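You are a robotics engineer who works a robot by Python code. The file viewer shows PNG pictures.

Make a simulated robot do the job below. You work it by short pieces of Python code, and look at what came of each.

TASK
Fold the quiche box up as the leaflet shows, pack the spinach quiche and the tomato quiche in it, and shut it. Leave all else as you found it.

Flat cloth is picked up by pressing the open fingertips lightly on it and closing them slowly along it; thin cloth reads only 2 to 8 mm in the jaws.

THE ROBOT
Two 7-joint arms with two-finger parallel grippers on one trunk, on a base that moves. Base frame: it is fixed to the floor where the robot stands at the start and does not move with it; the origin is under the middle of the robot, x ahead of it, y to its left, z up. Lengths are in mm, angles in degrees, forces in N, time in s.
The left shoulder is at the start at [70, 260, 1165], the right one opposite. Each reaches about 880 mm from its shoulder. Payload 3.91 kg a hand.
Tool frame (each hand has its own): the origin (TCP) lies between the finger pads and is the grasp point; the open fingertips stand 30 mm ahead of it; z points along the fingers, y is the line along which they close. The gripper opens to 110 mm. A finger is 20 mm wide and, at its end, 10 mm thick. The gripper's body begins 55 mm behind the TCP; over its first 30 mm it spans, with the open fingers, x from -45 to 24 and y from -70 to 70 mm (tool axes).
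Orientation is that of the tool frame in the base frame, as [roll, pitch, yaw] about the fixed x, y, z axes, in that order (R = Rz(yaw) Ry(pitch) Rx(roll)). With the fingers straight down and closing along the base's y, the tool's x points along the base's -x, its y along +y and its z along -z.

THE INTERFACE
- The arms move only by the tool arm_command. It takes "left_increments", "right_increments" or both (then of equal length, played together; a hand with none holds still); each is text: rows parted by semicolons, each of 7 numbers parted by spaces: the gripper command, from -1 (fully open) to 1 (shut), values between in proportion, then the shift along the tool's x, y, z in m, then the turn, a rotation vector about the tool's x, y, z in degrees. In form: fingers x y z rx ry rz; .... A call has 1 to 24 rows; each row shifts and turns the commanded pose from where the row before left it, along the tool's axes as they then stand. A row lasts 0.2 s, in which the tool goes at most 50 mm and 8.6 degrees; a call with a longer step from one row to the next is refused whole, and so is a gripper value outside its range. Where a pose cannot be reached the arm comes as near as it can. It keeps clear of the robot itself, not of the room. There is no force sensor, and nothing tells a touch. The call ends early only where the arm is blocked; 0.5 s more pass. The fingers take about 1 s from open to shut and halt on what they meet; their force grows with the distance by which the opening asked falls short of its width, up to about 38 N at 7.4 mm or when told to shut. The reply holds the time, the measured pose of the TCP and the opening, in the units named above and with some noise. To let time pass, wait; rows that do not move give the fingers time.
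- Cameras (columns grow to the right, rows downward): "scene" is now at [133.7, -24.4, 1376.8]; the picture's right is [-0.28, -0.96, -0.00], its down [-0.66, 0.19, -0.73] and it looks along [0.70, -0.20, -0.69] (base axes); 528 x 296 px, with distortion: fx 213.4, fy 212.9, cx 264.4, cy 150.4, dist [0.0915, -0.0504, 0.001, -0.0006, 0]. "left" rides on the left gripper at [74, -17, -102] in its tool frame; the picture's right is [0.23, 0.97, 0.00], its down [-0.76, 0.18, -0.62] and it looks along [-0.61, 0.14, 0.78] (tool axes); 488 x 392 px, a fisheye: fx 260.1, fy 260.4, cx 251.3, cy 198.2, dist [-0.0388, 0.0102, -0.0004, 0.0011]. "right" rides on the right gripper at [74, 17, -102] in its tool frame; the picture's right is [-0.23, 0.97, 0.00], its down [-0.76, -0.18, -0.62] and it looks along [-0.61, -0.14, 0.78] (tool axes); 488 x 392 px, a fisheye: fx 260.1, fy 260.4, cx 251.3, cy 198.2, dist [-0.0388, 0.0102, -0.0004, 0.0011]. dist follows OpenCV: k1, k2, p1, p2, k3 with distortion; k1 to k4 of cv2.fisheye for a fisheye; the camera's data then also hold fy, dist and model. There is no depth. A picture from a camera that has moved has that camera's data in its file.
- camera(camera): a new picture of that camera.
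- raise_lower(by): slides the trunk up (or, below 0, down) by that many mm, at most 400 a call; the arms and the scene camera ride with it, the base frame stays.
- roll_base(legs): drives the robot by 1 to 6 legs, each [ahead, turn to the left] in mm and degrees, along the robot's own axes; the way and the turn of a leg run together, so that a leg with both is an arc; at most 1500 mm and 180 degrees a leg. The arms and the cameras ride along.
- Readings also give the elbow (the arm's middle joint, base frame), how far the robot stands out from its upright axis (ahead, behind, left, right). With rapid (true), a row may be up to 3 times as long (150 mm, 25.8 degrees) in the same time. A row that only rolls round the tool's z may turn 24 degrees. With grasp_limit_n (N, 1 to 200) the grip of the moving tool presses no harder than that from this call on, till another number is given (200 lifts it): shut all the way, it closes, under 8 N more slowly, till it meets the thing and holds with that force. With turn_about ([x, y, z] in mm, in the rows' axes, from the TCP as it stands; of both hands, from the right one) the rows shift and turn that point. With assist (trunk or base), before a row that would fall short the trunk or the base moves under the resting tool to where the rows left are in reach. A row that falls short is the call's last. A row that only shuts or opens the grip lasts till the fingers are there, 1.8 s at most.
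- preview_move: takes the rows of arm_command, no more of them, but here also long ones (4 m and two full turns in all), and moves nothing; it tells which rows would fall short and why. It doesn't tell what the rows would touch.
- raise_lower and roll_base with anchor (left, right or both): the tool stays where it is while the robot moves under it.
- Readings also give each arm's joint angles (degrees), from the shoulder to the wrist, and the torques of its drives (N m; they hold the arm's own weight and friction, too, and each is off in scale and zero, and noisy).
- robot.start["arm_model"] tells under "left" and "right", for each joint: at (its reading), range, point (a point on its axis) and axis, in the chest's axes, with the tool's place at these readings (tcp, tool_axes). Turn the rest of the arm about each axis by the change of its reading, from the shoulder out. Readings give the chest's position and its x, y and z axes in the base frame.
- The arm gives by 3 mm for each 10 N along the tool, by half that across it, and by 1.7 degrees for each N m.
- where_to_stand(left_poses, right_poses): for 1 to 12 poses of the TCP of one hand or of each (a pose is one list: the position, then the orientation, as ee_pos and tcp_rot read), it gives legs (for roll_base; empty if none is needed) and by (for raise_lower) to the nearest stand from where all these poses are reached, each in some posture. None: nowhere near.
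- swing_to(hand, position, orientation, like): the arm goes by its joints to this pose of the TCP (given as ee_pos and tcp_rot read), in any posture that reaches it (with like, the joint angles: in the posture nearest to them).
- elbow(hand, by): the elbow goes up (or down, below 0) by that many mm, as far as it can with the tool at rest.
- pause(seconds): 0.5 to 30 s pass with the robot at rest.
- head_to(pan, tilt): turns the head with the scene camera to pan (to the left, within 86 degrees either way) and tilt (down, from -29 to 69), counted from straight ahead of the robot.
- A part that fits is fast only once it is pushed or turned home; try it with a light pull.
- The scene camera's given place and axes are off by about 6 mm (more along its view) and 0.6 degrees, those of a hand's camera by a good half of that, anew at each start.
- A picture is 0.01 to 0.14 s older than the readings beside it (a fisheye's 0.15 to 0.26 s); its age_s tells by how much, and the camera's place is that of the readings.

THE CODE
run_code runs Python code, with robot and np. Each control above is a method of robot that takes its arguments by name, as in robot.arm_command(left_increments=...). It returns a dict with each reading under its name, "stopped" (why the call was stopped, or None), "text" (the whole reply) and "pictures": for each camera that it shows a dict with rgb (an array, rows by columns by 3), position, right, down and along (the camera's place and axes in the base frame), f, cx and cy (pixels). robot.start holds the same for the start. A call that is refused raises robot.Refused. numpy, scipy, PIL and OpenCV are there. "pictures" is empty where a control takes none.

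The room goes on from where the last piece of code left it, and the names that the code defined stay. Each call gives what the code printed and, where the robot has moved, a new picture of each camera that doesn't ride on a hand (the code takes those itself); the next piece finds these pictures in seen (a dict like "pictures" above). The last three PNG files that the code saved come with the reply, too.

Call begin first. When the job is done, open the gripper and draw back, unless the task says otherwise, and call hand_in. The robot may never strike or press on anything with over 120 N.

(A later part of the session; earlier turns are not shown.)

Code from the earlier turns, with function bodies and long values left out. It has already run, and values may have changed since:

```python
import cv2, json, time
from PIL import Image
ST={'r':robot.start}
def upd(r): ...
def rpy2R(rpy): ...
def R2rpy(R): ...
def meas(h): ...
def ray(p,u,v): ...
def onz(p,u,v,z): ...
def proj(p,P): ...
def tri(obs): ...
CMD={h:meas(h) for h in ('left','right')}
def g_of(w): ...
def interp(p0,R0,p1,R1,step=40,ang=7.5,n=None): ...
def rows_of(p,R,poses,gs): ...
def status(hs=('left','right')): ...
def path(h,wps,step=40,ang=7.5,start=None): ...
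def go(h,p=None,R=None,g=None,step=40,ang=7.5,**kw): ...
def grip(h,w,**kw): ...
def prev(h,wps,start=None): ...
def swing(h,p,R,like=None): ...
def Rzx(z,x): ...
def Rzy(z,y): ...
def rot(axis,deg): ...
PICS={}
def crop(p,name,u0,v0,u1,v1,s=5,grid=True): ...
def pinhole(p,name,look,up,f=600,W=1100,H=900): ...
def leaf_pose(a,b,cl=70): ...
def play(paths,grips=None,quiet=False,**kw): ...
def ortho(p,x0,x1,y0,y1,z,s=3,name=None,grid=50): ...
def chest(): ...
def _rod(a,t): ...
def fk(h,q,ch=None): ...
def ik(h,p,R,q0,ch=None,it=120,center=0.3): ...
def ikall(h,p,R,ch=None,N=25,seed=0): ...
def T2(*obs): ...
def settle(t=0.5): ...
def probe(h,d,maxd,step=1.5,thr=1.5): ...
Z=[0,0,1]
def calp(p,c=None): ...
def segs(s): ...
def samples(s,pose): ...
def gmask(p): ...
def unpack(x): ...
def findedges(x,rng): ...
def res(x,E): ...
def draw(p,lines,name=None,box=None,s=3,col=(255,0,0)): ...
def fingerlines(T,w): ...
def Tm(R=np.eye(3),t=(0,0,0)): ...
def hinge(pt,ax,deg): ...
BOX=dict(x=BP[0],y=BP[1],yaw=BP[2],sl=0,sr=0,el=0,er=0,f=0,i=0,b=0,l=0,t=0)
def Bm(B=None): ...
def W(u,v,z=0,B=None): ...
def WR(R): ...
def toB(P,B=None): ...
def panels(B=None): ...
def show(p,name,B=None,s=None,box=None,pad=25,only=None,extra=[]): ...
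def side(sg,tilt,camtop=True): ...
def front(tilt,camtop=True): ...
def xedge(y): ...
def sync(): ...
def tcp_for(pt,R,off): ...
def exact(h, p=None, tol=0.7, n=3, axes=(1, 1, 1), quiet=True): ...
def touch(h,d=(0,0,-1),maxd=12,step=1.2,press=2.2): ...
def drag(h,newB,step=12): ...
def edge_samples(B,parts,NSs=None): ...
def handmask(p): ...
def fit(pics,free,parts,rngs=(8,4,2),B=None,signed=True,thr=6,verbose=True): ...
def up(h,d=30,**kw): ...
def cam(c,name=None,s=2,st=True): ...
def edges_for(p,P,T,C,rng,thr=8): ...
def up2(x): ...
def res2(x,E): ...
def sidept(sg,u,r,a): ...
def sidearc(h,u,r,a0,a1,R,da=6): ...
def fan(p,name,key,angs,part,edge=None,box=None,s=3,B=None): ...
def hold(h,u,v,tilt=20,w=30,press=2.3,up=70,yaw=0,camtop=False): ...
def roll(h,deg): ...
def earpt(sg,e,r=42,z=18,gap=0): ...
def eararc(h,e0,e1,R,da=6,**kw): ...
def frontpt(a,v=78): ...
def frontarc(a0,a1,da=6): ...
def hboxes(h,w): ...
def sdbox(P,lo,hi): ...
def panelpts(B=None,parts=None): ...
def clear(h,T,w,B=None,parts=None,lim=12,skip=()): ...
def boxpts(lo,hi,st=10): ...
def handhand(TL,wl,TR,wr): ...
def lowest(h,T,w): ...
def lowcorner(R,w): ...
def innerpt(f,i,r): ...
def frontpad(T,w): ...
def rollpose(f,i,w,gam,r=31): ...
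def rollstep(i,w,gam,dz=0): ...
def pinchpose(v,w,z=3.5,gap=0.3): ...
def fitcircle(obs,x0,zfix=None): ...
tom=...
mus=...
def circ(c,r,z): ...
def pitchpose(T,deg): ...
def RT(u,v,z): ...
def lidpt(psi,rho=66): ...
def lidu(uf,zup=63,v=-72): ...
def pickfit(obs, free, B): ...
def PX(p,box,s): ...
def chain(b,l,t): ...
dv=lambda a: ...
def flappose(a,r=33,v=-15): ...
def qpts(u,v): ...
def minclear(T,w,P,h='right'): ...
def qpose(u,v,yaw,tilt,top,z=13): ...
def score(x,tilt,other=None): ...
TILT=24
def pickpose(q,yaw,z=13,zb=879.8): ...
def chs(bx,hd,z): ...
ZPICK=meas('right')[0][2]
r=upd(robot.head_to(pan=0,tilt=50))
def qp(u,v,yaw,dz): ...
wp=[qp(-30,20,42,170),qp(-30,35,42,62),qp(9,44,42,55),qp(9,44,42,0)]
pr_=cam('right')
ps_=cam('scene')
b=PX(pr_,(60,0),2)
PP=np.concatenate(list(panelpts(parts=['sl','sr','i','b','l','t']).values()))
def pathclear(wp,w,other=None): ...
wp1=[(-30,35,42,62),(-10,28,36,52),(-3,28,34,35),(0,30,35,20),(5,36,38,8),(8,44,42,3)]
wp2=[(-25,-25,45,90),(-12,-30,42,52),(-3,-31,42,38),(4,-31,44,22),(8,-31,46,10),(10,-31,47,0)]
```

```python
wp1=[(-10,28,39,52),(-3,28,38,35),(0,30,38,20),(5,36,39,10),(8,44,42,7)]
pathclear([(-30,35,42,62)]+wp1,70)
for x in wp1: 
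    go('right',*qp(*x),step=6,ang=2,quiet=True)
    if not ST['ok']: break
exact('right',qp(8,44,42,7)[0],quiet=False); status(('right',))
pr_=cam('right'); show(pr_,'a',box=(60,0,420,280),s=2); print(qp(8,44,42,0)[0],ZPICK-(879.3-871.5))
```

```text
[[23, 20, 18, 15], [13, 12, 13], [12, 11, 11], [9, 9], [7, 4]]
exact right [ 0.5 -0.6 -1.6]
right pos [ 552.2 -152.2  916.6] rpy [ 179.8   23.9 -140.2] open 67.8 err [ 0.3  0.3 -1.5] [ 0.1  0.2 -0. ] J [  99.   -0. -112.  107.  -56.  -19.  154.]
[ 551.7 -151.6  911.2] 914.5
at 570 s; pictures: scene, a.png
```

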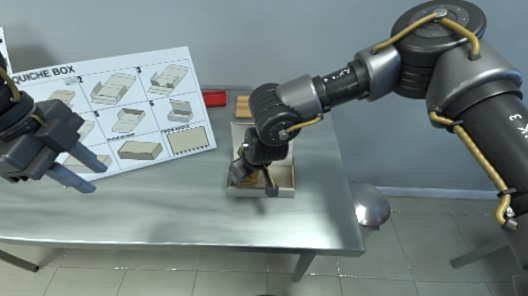

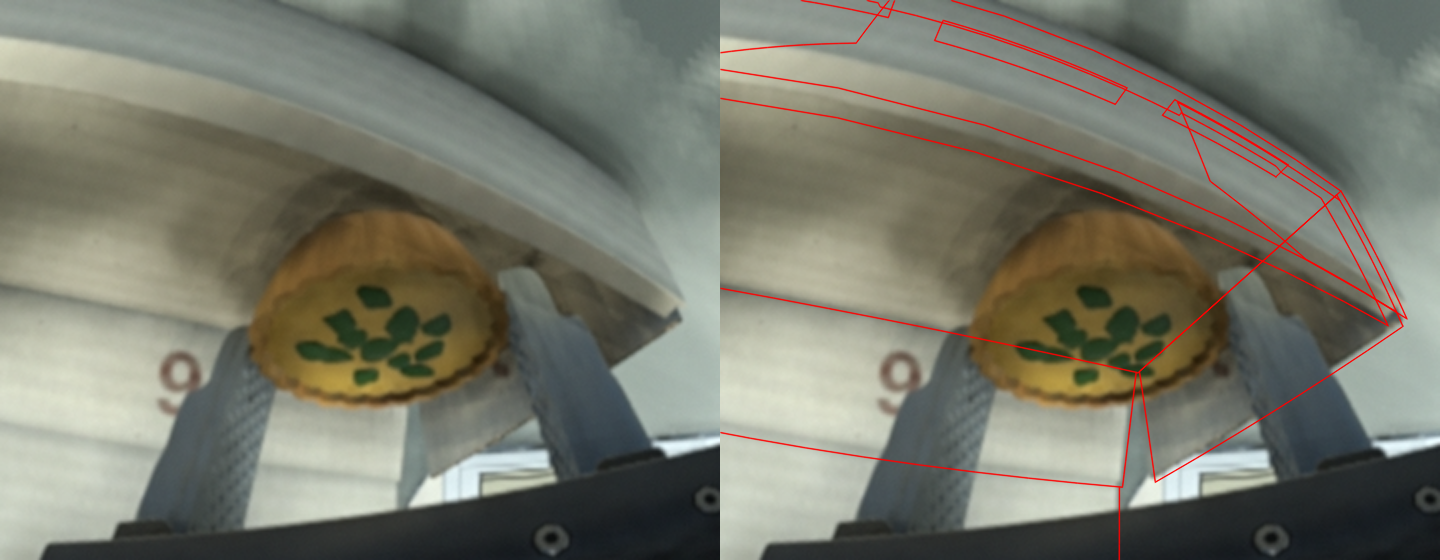

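```python
def imdiff(p,q,box=(200,120,300,195)):
    a=cv2.cvtColor(p['rgb'],cv2.COLOR_RGB2GRAY)[box[1]:box[3],box[0]:box[2]].astype(np.float32); b=cv2.cvtColor(q['rgb'],cv2.COLOR_RGB2GRAY)[box[1]:box[3],box[0]:box[2]].astype(np.float32)
    return np.round(cv2.phaseCorrelate(a,b)[0],2).tolist()
p0=pr_
for i in range(3):
    go('right',CMD['right'][0]+[0,0,-1.3],quiet=True); p=cam('right'); print(meas('right')[0],(meas('right')[0]-CMD['right'][0])[2].round(1),imdiff(p0,p,(215,135,290,195)))
wp=[(8,44,42,2),(0.5,37.2,42,25),(-3,28,40,42),(-12,26,40,56),(-30,20,42,75),(-35,10,42,180)]
pathclear(wp,76)
```

```text
[ 552.7 -153.   916.9] 0.1 [0.42, 0.02]
[ 552.3 -151.7  914.7] -0.8 [0.47, -0.01]
[ 552.  -151.6  913.1] -1.1 [0.48, -0.08]
[[4, 4, 5, 7], [9, 11, 11], [12, 13, 15], [19, 24, 29, 35], [39, 43, 48, 54, 53, 52, 52, 51, 49, 48, 47, 47, 48, 50, 53, 56]]
at 573 s; pictures: scene
```

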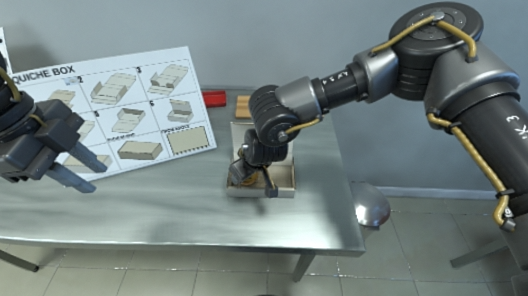

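```python
def setdown(p0,n=4):
    zs=[meas('right')[0][2]]
    for i in range(n):
        go('right',CMD['right'][0]+[0,0,-1.2],quiet=True); p=cam('right'); d=imdiff(p0,p,(215,135,290,195)); e=(meas('right')[0]-CMD['right'][0])[2]; print(meas('right')[0],e.round(1),d)
        if abs(d[1])>0.5 or e>1.3: break
    return p
p=setdown(p0,3); crop(p,'a',100,60,400,280,3,False)
```

```text
[ 552.7 -152.   910.9] -2.1 [0.5, -0.01]
[ 553.1 -151.6  910.1] -1.7 [0.42, 0.05]
[ 553.  -151.5  910. ] -0.6 [0.48, 0.17]
at 576 s; pictures: scene, a.png
```

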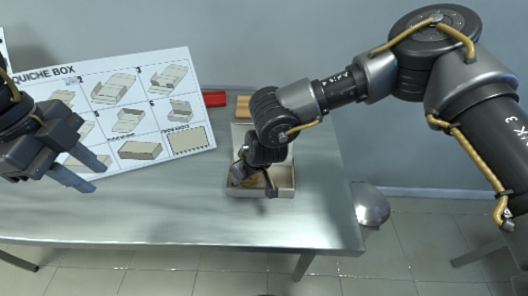

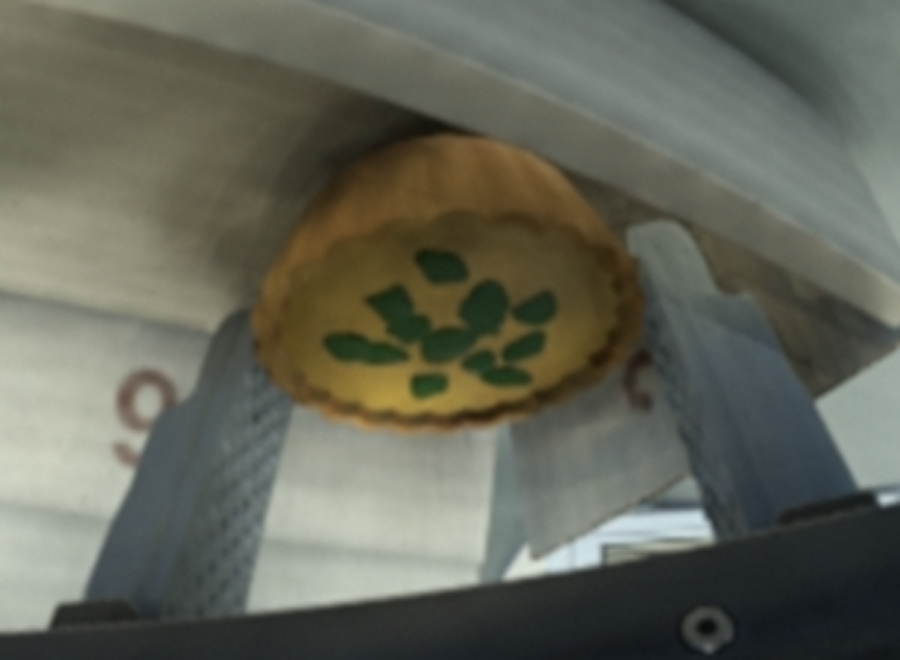

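```python
grip('right',76); settle()
for x in wp[1:]: go('right',*qp(*x),step=7 if x[3]<80 else 25,ang=2,quiet=True)
status(('right',))
pr_=cam('right'); Q1=W(8,44,24); show(pr_,'a',box=(60,0,420,280),s=2,extra=[circ(Q1,34.3,893)])
```

```text
right pos [ 551.7 -152.3  909.6] rpy [ 179.9   24.  -140.4] open 75.7 err [-0.2  0.2 -1. ] [ 0.1  0.1 -0.3] J [  98.   -1. -112.  106.  -56.  -20.  153.]
right pos [ 507.4 -183.7 1090.9] rpy [ 179.9   24.1 -140.4] open 75.7 err [-0.   0.3 -0.3] [ 0.1 -0.  -0.3] J [120.   7. -97. 122. -65.   0. 168.]
at 584 s; pictures: scene, a.png
```

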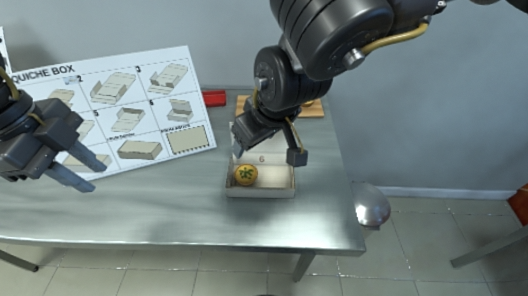

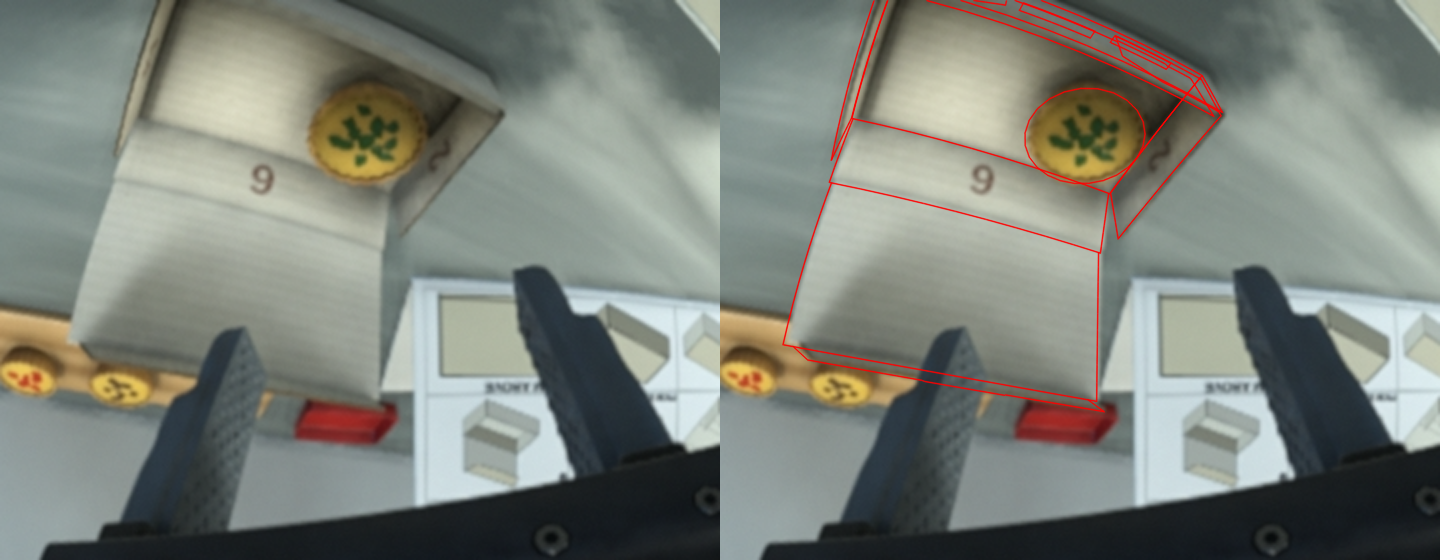

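```python
go('right',[560,-430,1130],rot(Z,30)@front(TILT,False),g=g_of(88),quiet=True)
r=upd(robot.roll_base(legs=[[0,22]])); print(r['stopped'],r['robot x, y, heading']); sync()
r=upd(robot.head_to(pan=-22,tilt=45))
T=pickpose(tom,40); go('right',T[0]+[-90,30,200],T[1],quiet=True); go('right',T[0]+[0,0,110],quiet=True); go('right',T[0]+[0,0,45],step=20)
pr_=cam('right'); PICS['q5']=pr_; draw(pr_,[circ(q,q[3],904) for q in (tom,mus)],'a',box=(60,20,420,260),s=4);
```

```text
None [70.7, -198.5, 20.7]
right pos [ 886.3 -365.7  965.6] rpy [-179.9   24.2 -139.6] open 87.8 err [0.9 1.7 0.4] [ 0.1 -0.2  0.4] J [ 102.   43. -118.   63.  -51.   15.   97.]
at 594 s; pictures: scene, a.png
```

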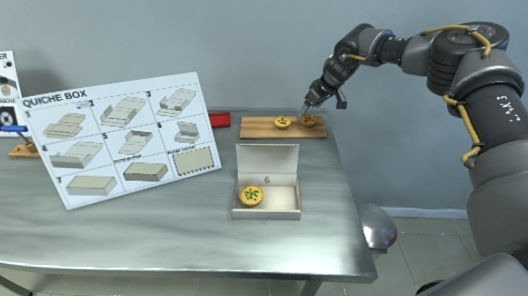

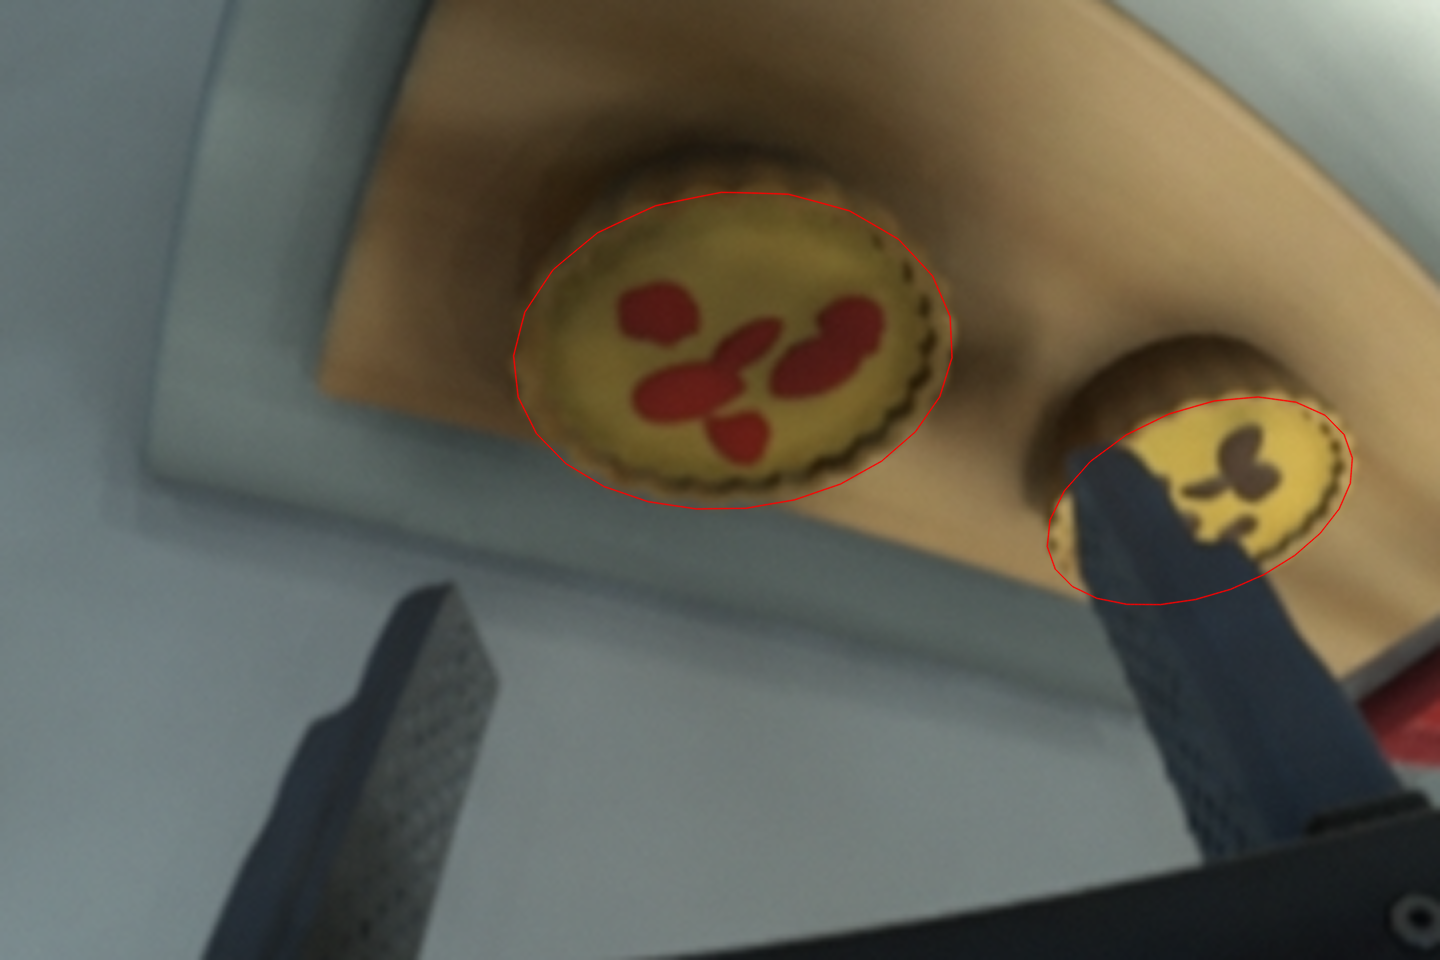

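```python
T=pickpose(tom,40,z=14.5); go('right',T[0]+[0,0,15],step=10,quiet=True); exact('right',T[0]+[0,0,15]); go('right',CMD['right'][0]+[0,0,-15],step=5,quiet=True); exact('right',T[0],quiet=False)
grip('right',78,quiet=True); grip('right',None,grasp_limit_n=5); settle(1)
ZPICK2=meas('right')[0][2]; pr_=cam('right'); crop(pr_,'a',100,60,400,280,3,False)
go('right',CMD['right'][0]+[0,0,25],step=6)
pr_=cam('right'); crop(pr_,'b',100,60,400,280,3,False)
```

```text
exact right [-0.6 -0.2  0.2]
right pos [ 884.8 -367.6  922. ] rpy [-179.9   24.1 -139.7] open 67.8 err [1.5 2.5 0.7] [-0.  -0.1  0.3] J [  96.   43. -116.   62.  -48.   13.   96.]
right pos [ 885.  -367.8  946.5] rpy [-179.9   24.1 -139.7] open 67.8 err [1.7 2.3 0.2] [-0.  -0.1  0.3] J [  99.   44. -116.   63.  -50.   13.   96.]
at 605 s; pictures: scene, a.png, b.png
```

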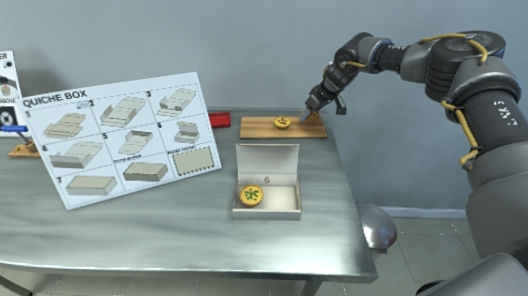

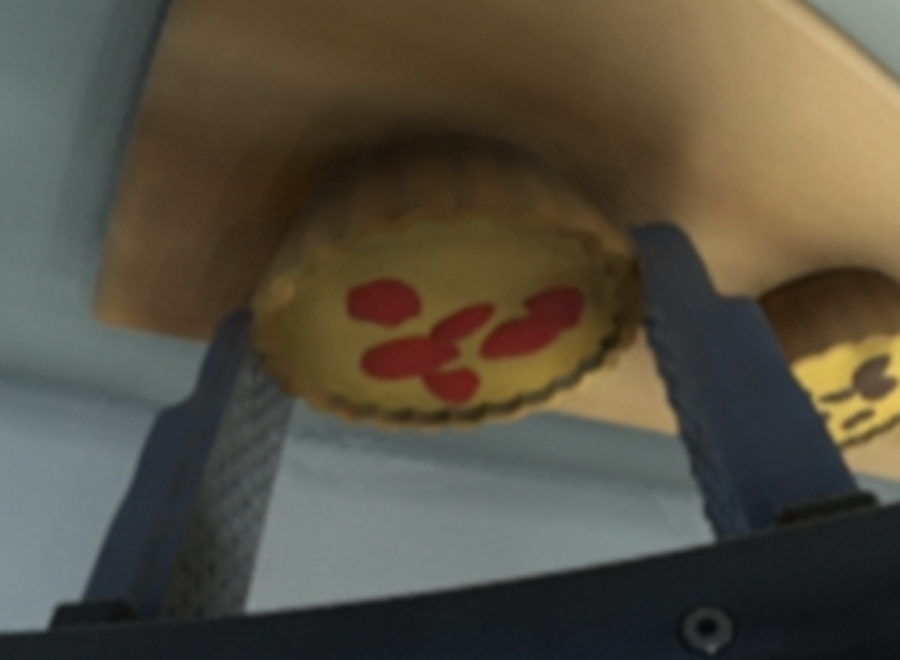

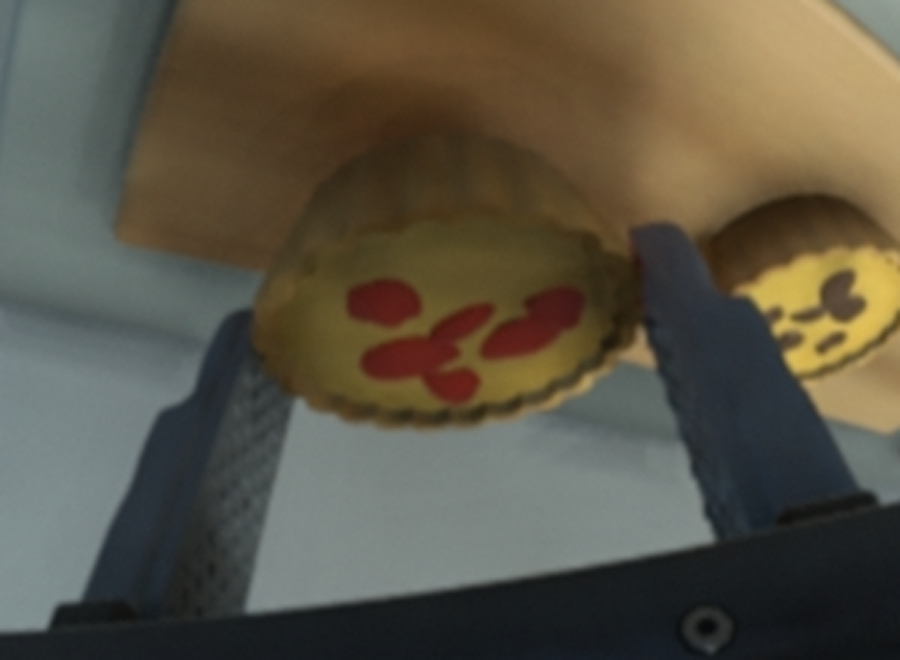

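```python
go('right',CMD['right'][0]+[-40,0,100],step=18,quiet=True); go('right',[730,-300,1115],rot(Z,52)@front(TILT,False),step=22,ang=4,quiet=True)
r=upd(robot.roll_base(legs=[[0,-22]])); print(r['stopped'],r['robot x, y, heading']); sync()
r=upd(robot.head_to(pan=0,tilt=50))
T=qp(-35,-30,45,170); go('right',[560,-420,1115],T[1],step=22,ang=4,quiet=True); go('right',T[0]+[0,0,10],step=22,quiet=True); go('right',*qp(-25,-28,44,80),step=15)
pr_=cam('right'); PICS['q6']=pr_; show(pr_,'a',box=(60,0,420,280),s=2,extra=[circ(Q1,34.3,893)])
```

```text
None [70.4, -193.4, -1.2]
right pos [ 515.6 -221.7  992.3] rpy [ 179.7   23.9 -138.3] open 67.8 err [-0.6  0.8  1.1] [ 0.1  0.3 -0.1] J [ 107.   11. -105.  125.  -63.  -15.  160.]
at 619 s; pictures: scene, a.png
```

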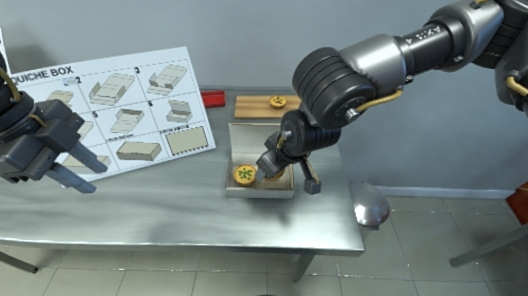

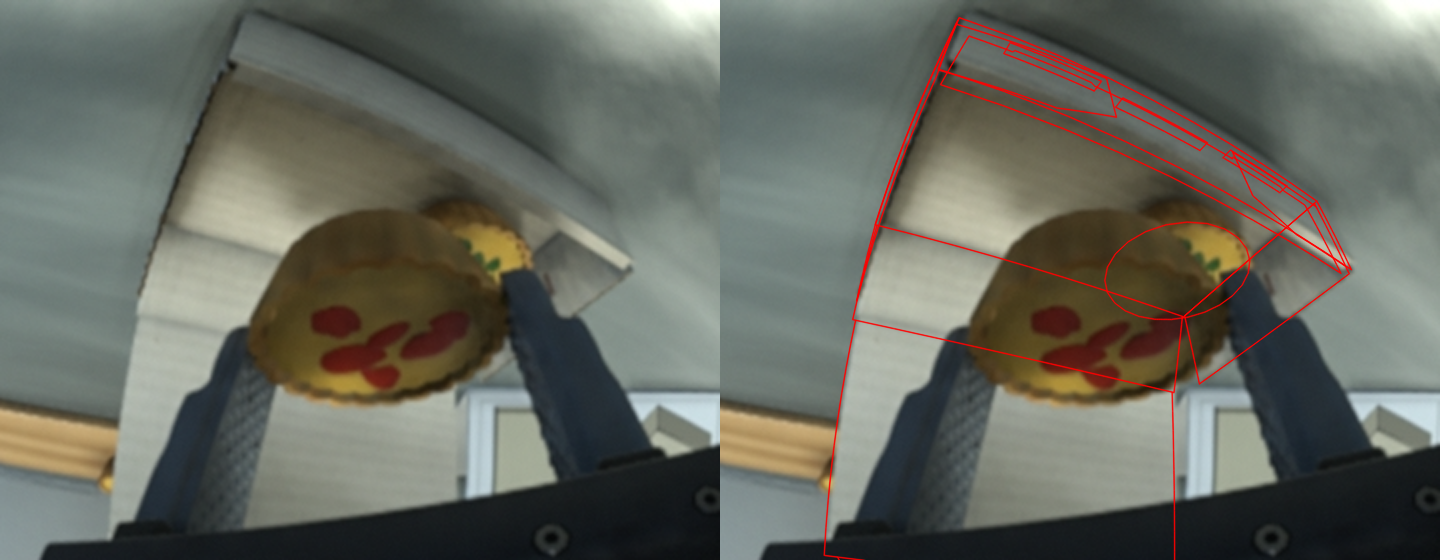

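```python
b=PX(pr_,(60,0),2)
BOX.update(pickfit([b(247,12,'base',2),b(229,61,'f',2),b(634,268,'f',1),b(137,316,'b',2),b(597,200,'base',1),b(165,223,'base',3)],['x','y','yaw'],BOX))
PP=np.concatenate(list(panelpts(parts=['sl','sr','i','b','l','t']).values()))
wp2=[(-25,-28,44,80),(-12,-30,42,52),(-3,-31,42,38),(4,-31,44,22),(7,-31,46,10),(9,-32,47,4)]
pathclear(wp2,70,(8,44))
for x in wp2[1:]: 
    go('right',*qp(*x),step=6,ang=2,quiet=True)
    if not ST['ok']: break
exact('right',qp(*wp2[-1])[0],quiet=False); status(('right',))
pr_=cam('right'); show(pr_,'a',box=(60,0,420,280),s=2)
```

```text
{'x': 545.9, 'y': -188.3, 'yaw': -2.4} [ 0.5  0.5 -0.1  1.   1.1  0.4 -0.3  0.2  2.2  0.3 -2.8 -0.9]
[[29, 24, 20, 17, 16], [12, 11, 12], [12, 12, 12], [10, 7], [7]]
exact right [-1.2  1.  -0.1]
right pos [ 546.8 -225.1  915.1] rpy [-179.8   24.  -135.5] open 67.8 err [-0.1  0.5 -0.4] [-0.1 -0.1 -0.2] J [  97.   12. -110.  116.  -56.  -22.  144.]
at 627 s; pictures: scene, a.png
```

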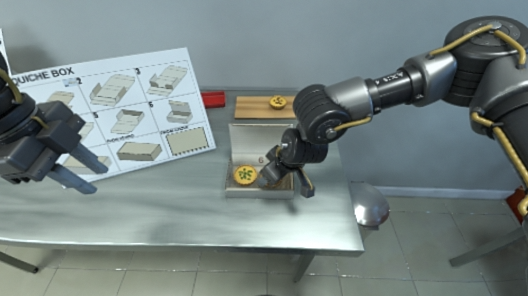

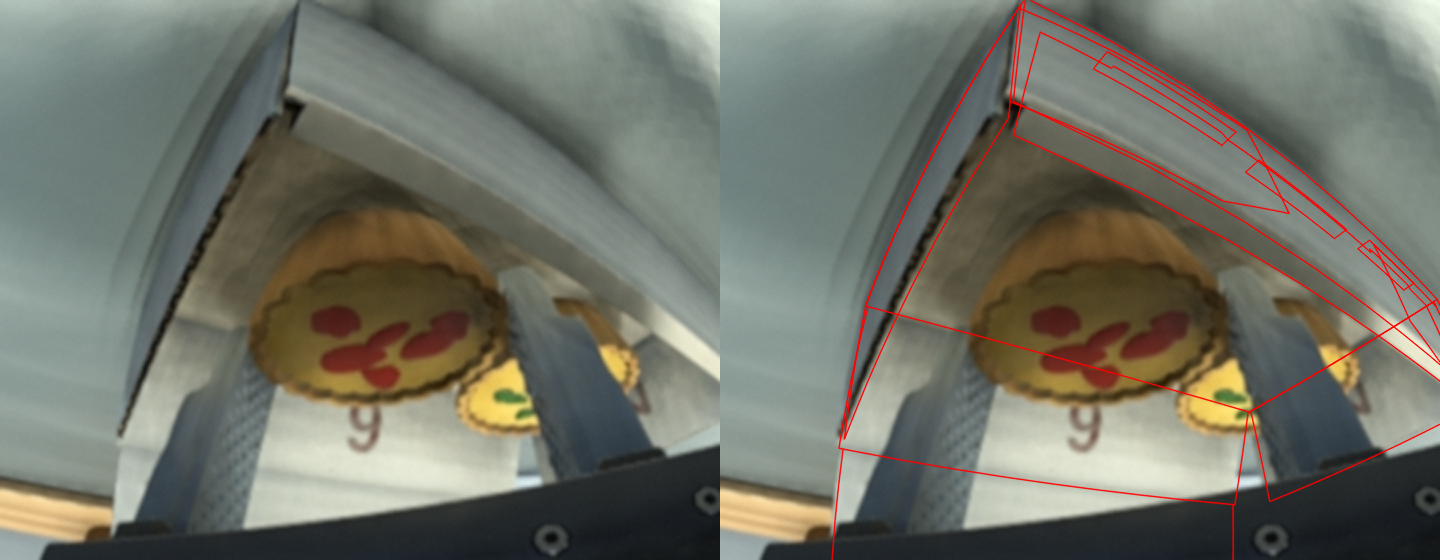

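```python
p0=pr_; go('right',CMD['right'][0]+[0,0,-3],quiet=True); print(meas('right')[0])
for i in range(5):
    z0=meas('right')[0][2]; go('right',CMD['right'][0]+[0,0,-1.2],quiet=True); p=cam('right'); z=meas('right')[0][2]; print(z,(z-CMD['right'][0][2]).round(1),imdiff(p0,p,(215,135,290,195)))
    if z<910.6 and z0-z<0.4: break
    if z<909: break
grip('right',75); settle()
wp=[(9,-32,47,0),(2,-39.5,47,23),(-6,-38,46,42),(-16,-36,45,58),(-30,-36,45,78),(-35,-36,45,170)]
pathclear(wp,75,(8,44))
```

```text
[ 546.1 -224.6  913.3]
912.0 0.7 [0.52, -0.01]
912.0 1.9 [0.57, -0.01]
911.9 3.0 [0.56, 0.02]
911.6 3.9 [0.62, 0.27]
908.7 2.2 [0.87, 3.37]
right pos [ 547.5 -225.7  908. ] rpy [ 179.9   23.9 -135.6] open 75.8 err [ 0.6 -0.1  1.5] [-0.   0.1 -0.2] J [  96.   12. -110.  115.  -56.  -22.  143.]
[[4, 5, 7, 8], [7, 7, 7], [11, 16, 18], [22, 27, 32, 37], [41, 46, 51, 54, 52, 52, 52, 51, 49, 48, 48, 49, 51, 53]]
at 634 s; pictures: scene
```

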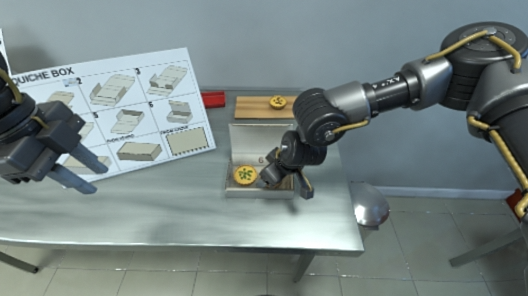

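```python
for x in wp[1:]: go('right',*qp(*x),step=7 if x[3]<80 else 25,ang=2,quiet=True)
status(('right',))
pr_=cam('right'); PICS['q7']=pr_; Q1=W(8,44,24); Q2=W(9,-32,24); show(pr_,'a',box=(100,0,380,230),s=3,extra=[circ(Q1,34.3,893),circ(Q2,34.3,893)])
```

```text
right pos [ 503.8 -228.  1081.7] rpy [ 179.9   24.  -137.6] open 75.2 err [0.1 0.  0.5] [ 0.1  0.1 -0.2] J [119.  14. -98. 128. -64.  -2. 164.]
at 641 s; pictures: scene, a.png
```

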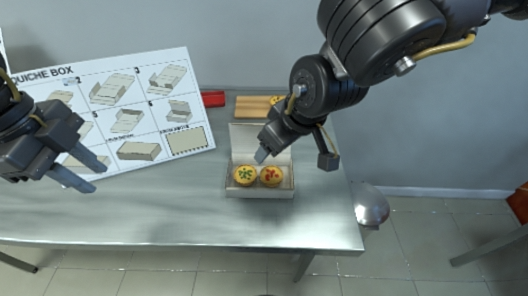

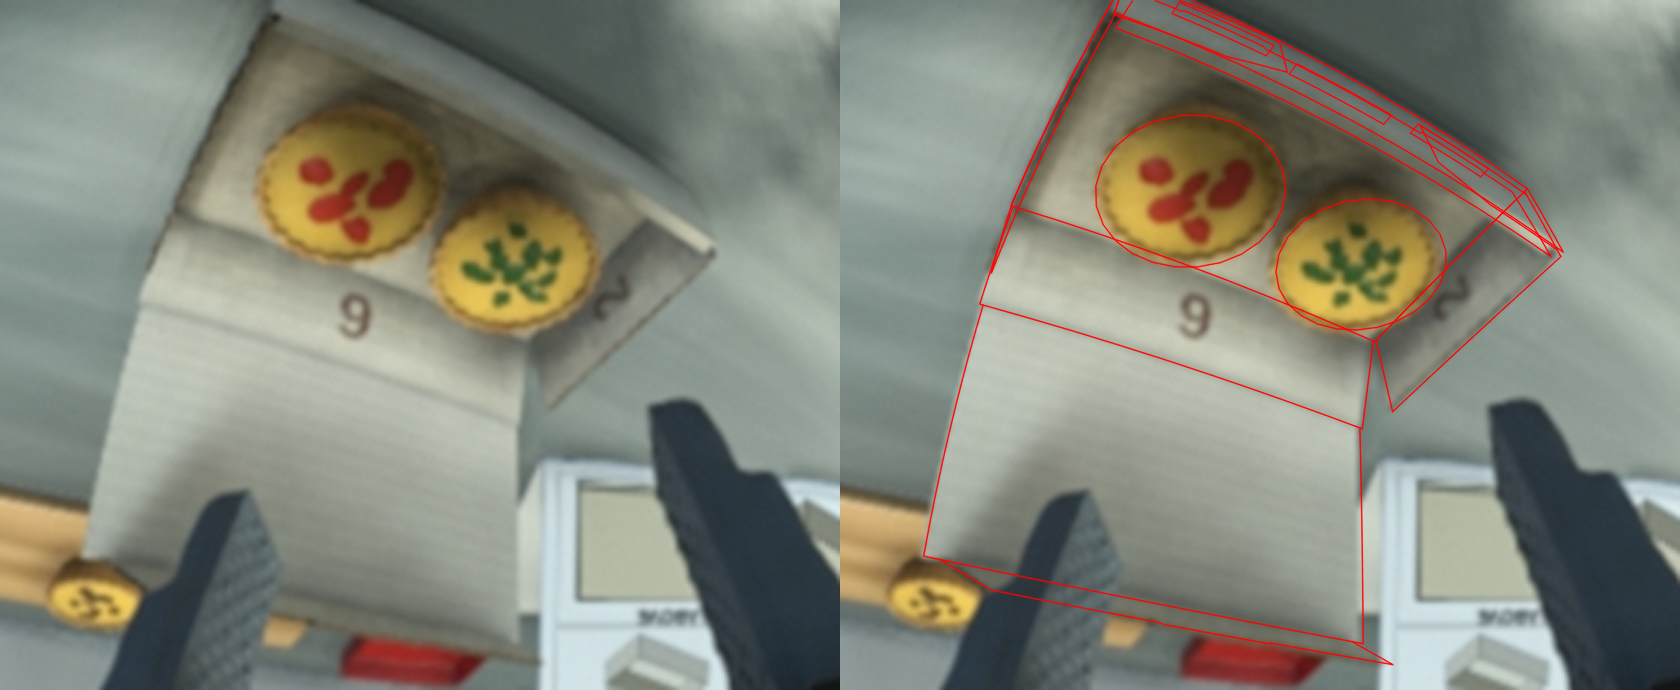

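```python
go('right',[560,-440,1100],WR(side(-1,20,False)),g=1,grasp_limit_n=200)
Rb=WR(side(-1,45))
T=RT(105,-150,90); swing('right',T[0]+[0,-20,50],Rb,like=[72,38,-83,90,-53,15,-130]); go('right',*T)
Rg=WR(side(1,54,False))
go('left',tcp_for(W(-51,100,130),Rg,(0,0,30)),Rg,g=g_of(18),quiet=True); go('left',tcp_for(W(-40,60,95),Rg,(0,0,30)))
pl_=cam('left'); pr_=cam('right'); show(pl_,'a',box=(100,0,488,300),s=2); show(pr_,'b',box=(0,0,420,280),s=2)
```

```text
right pos [ 560.7 -441.8 1100.6] rpy [-180.    20.3  -92.5] open 0.2 err [ 0.7 -1.8  0.6] [ 0.3 -0.  -0.1] J [ 120.   45. -106.  112.  -67.   28.   74.]
right pos [ 644.5 -391.5 1025.7] rpy [179.8 -44.8  87.7] open 0.2 err [ 1.2 -0.7  0.8] [-0.2 -0.1 -0. ] J [  86.   44.  -79.   92.  -62.   25. -124.]
right pos [ 643.3 -370.5  975. ] rpy [179.9 -44.7  87.7] open 0.2 err [-0.   0.3  0.1] [-0.3 -0.1  0. ] J [  81.   42.  -80.   91.  -58.   21. -125.]
left pos [ 510.7 -104.1  984.5] rpy [180.   54.   87.7] open 18.0 err [ 1.2 -1.7  1.1] [ 0.  -0.   0.1] J [  92.   48. -108.  123.  -24.    9.   73.]
at 652 s; pictures: scene, a.png, b.png
```

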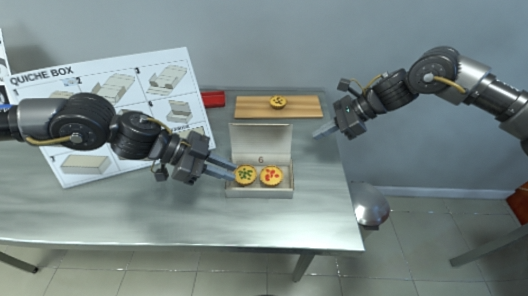

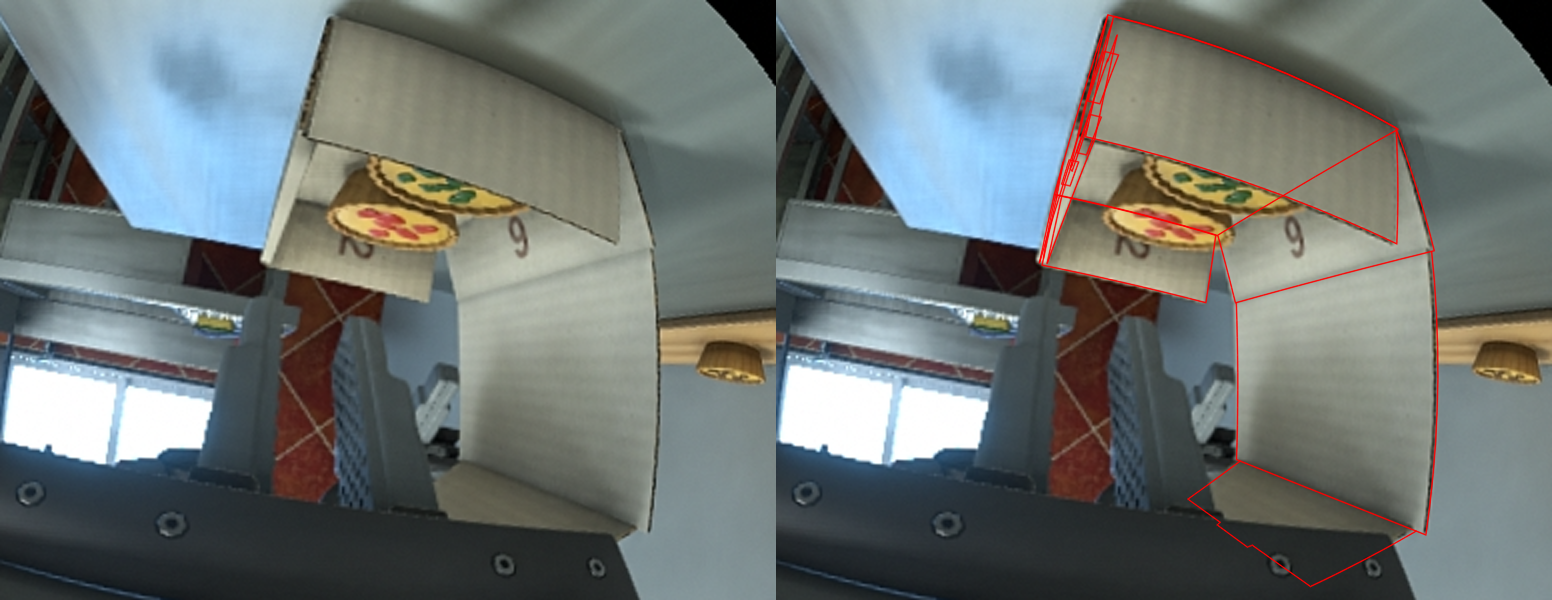

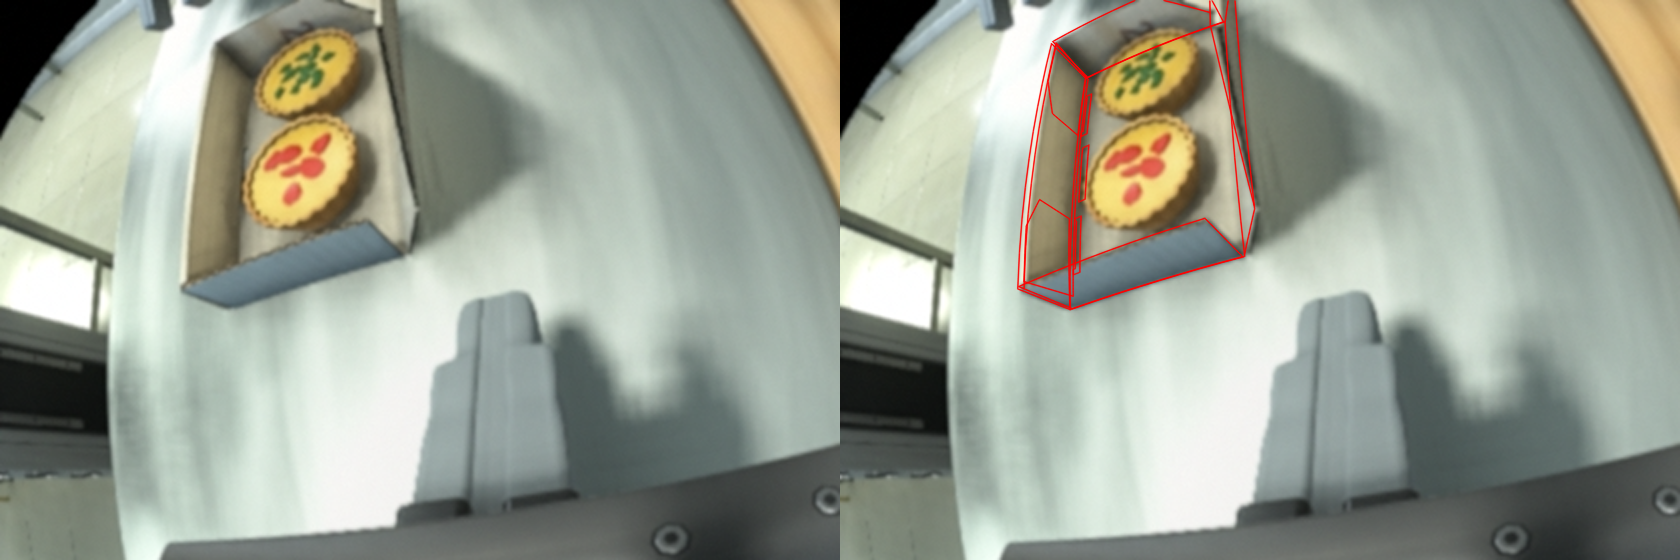

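```python
Tg=(tcp_for(W(-51,47,32),Rg,(0,0,30)),Rg); print(clear('left',Tg,18,lim=6), minclear(Tg,18,qpts(8,43),'left'))
go('left',Tg[0]+[0,0,30],Rg,step=12,quiet=True); exact('left',Tg[0]+[0,0,30]); go('left',CMD['left'][0]+[0,0,-30],step=6,quiet=True); exact('left',Tg[0],quiet=False)
grip('left',11,quiet=True); grip('left',None,grasp_limit_n=28); settle()
pA=cam('left')
go('right',*lidu(100,72,-72),step=12,quiet=True); go('right',*lidu(78,72),step=6,quiet=True); go('right',*lidu(48,74),step=4); status(('left',))
pB=cam('left')
settle(30); settle(30)
go('right',*lidu(95,70),step=5); settle(1)
pC=cam('left')
bx=(250,100,488,300)
Image.fromarray(np.hstack([draw(p,[],None,bx,2) for p in (pA,pB,pC)])).save('a.png')
fan(pC,'b','b',[60,70,80,90],'b',0,box=(330,100,488,280),s=5)
```

```text
[('sl', 'fin+', 2.8), ('f', 'tip-', 5.8), ('f', 'fin-', 5.8)] 5.864235018615927
exact left [-1.  -0.1 -0.1]
left pos [ 497.7 -115.6  919.8] rpy [179.9  54.4  87.5] open 6.1 err [-0.4 -1.3  1.2] [-0.4 -0.  -0. ] J [  84.   46. -112.  120.  -18.    5.   66.]
right pos [ 599.3 -291.2  959.5] rpy [179.8 -44.7  87.7] open 0.2 err [-0.3 -0.3  0.6] [-0.3 -0.1 -0. ] J [  75.   37.  -77.  102.  -56.    8. -115.]
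left pos [ 497.5 -115.3  919.8] rpy [-180.    54.3   87.4] open 6.1 err [-0.6 -1.   1.2] [-0.3  0.  -0.2] J [  84.   46. -112.  120.  -18.    5.   66.]
right pos [ 645.7 -294.1  955.3] rpy [179.8 -44.8  87.7] open 0.2 err [-0.9 -1.2  0.4] [-0.2 -0.1 -0. ] J [  77.   33.  -79.   90.  -56.   14. -121.]
at 728 s; pictures: scene, a.png, b.png
```

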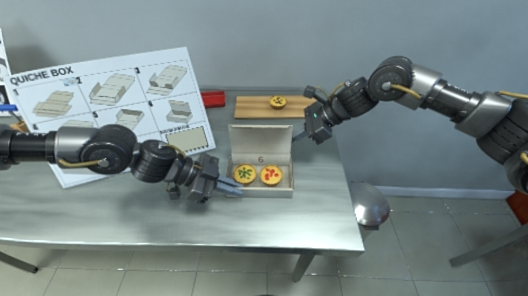

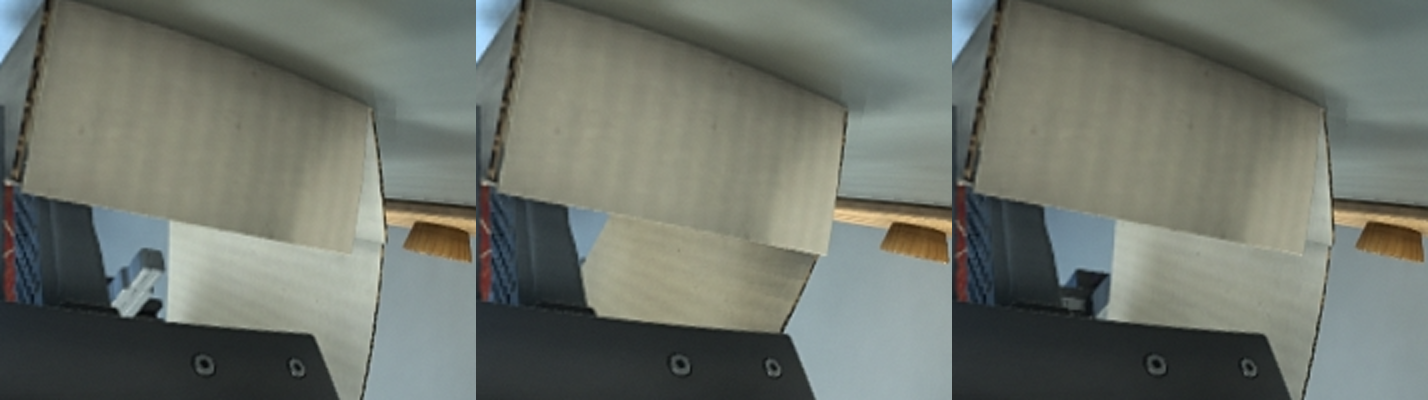

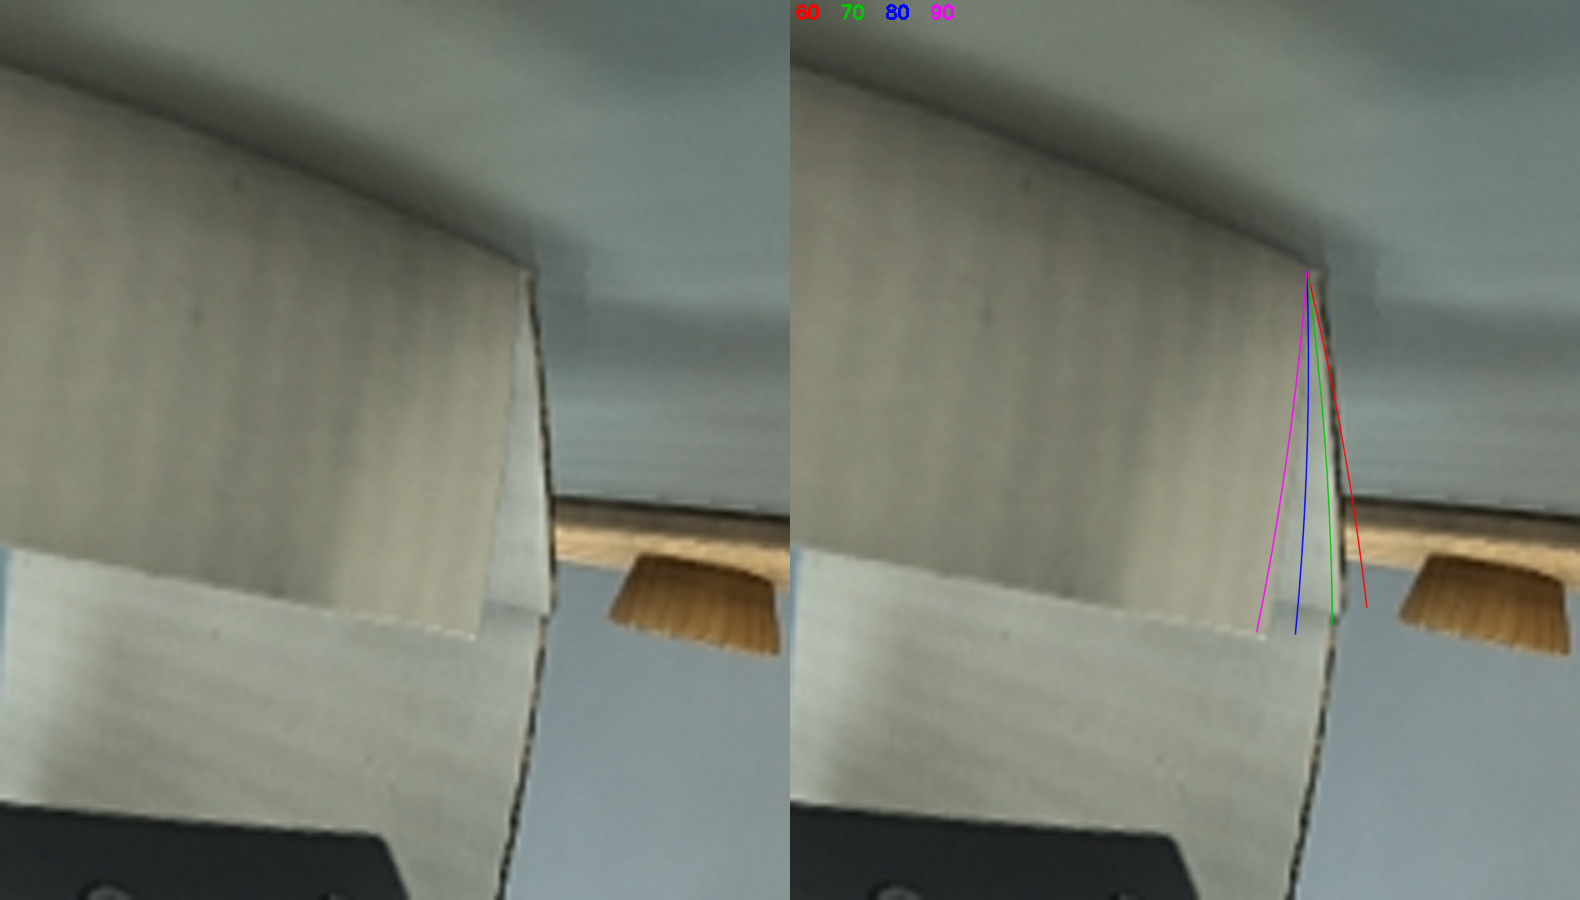

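```python
grip('left',18,quiet=True); settle(); up('left',55,quiet=True)
go('right',*RT(120,-150,110),quiet=True)
go('left',tcp_for(W(10,125,130),WR(side(1,60,False)),(0,0,30)),WR(side(1,60,False)),g=g_of(36))
pl_=cam('left'); pr_=cam('right'); BOX.update(b=69,l=13); show(pl_,'a',box=(100,0,488,300),s=2); show(pr_,'b',box=(0,0,420,280),s=2)
```

```text
left pos [ 563.2  -37.4 1018.8] rpy [179.6  60.2  87.2] open 36.2 err [1.  0.5 3. ] [-0.2 -0.2 -0.1] J [  92.   56. -106.  112.  -23.   28.   66.]
at 733 s; pictures: scene, a.png, b.png
```

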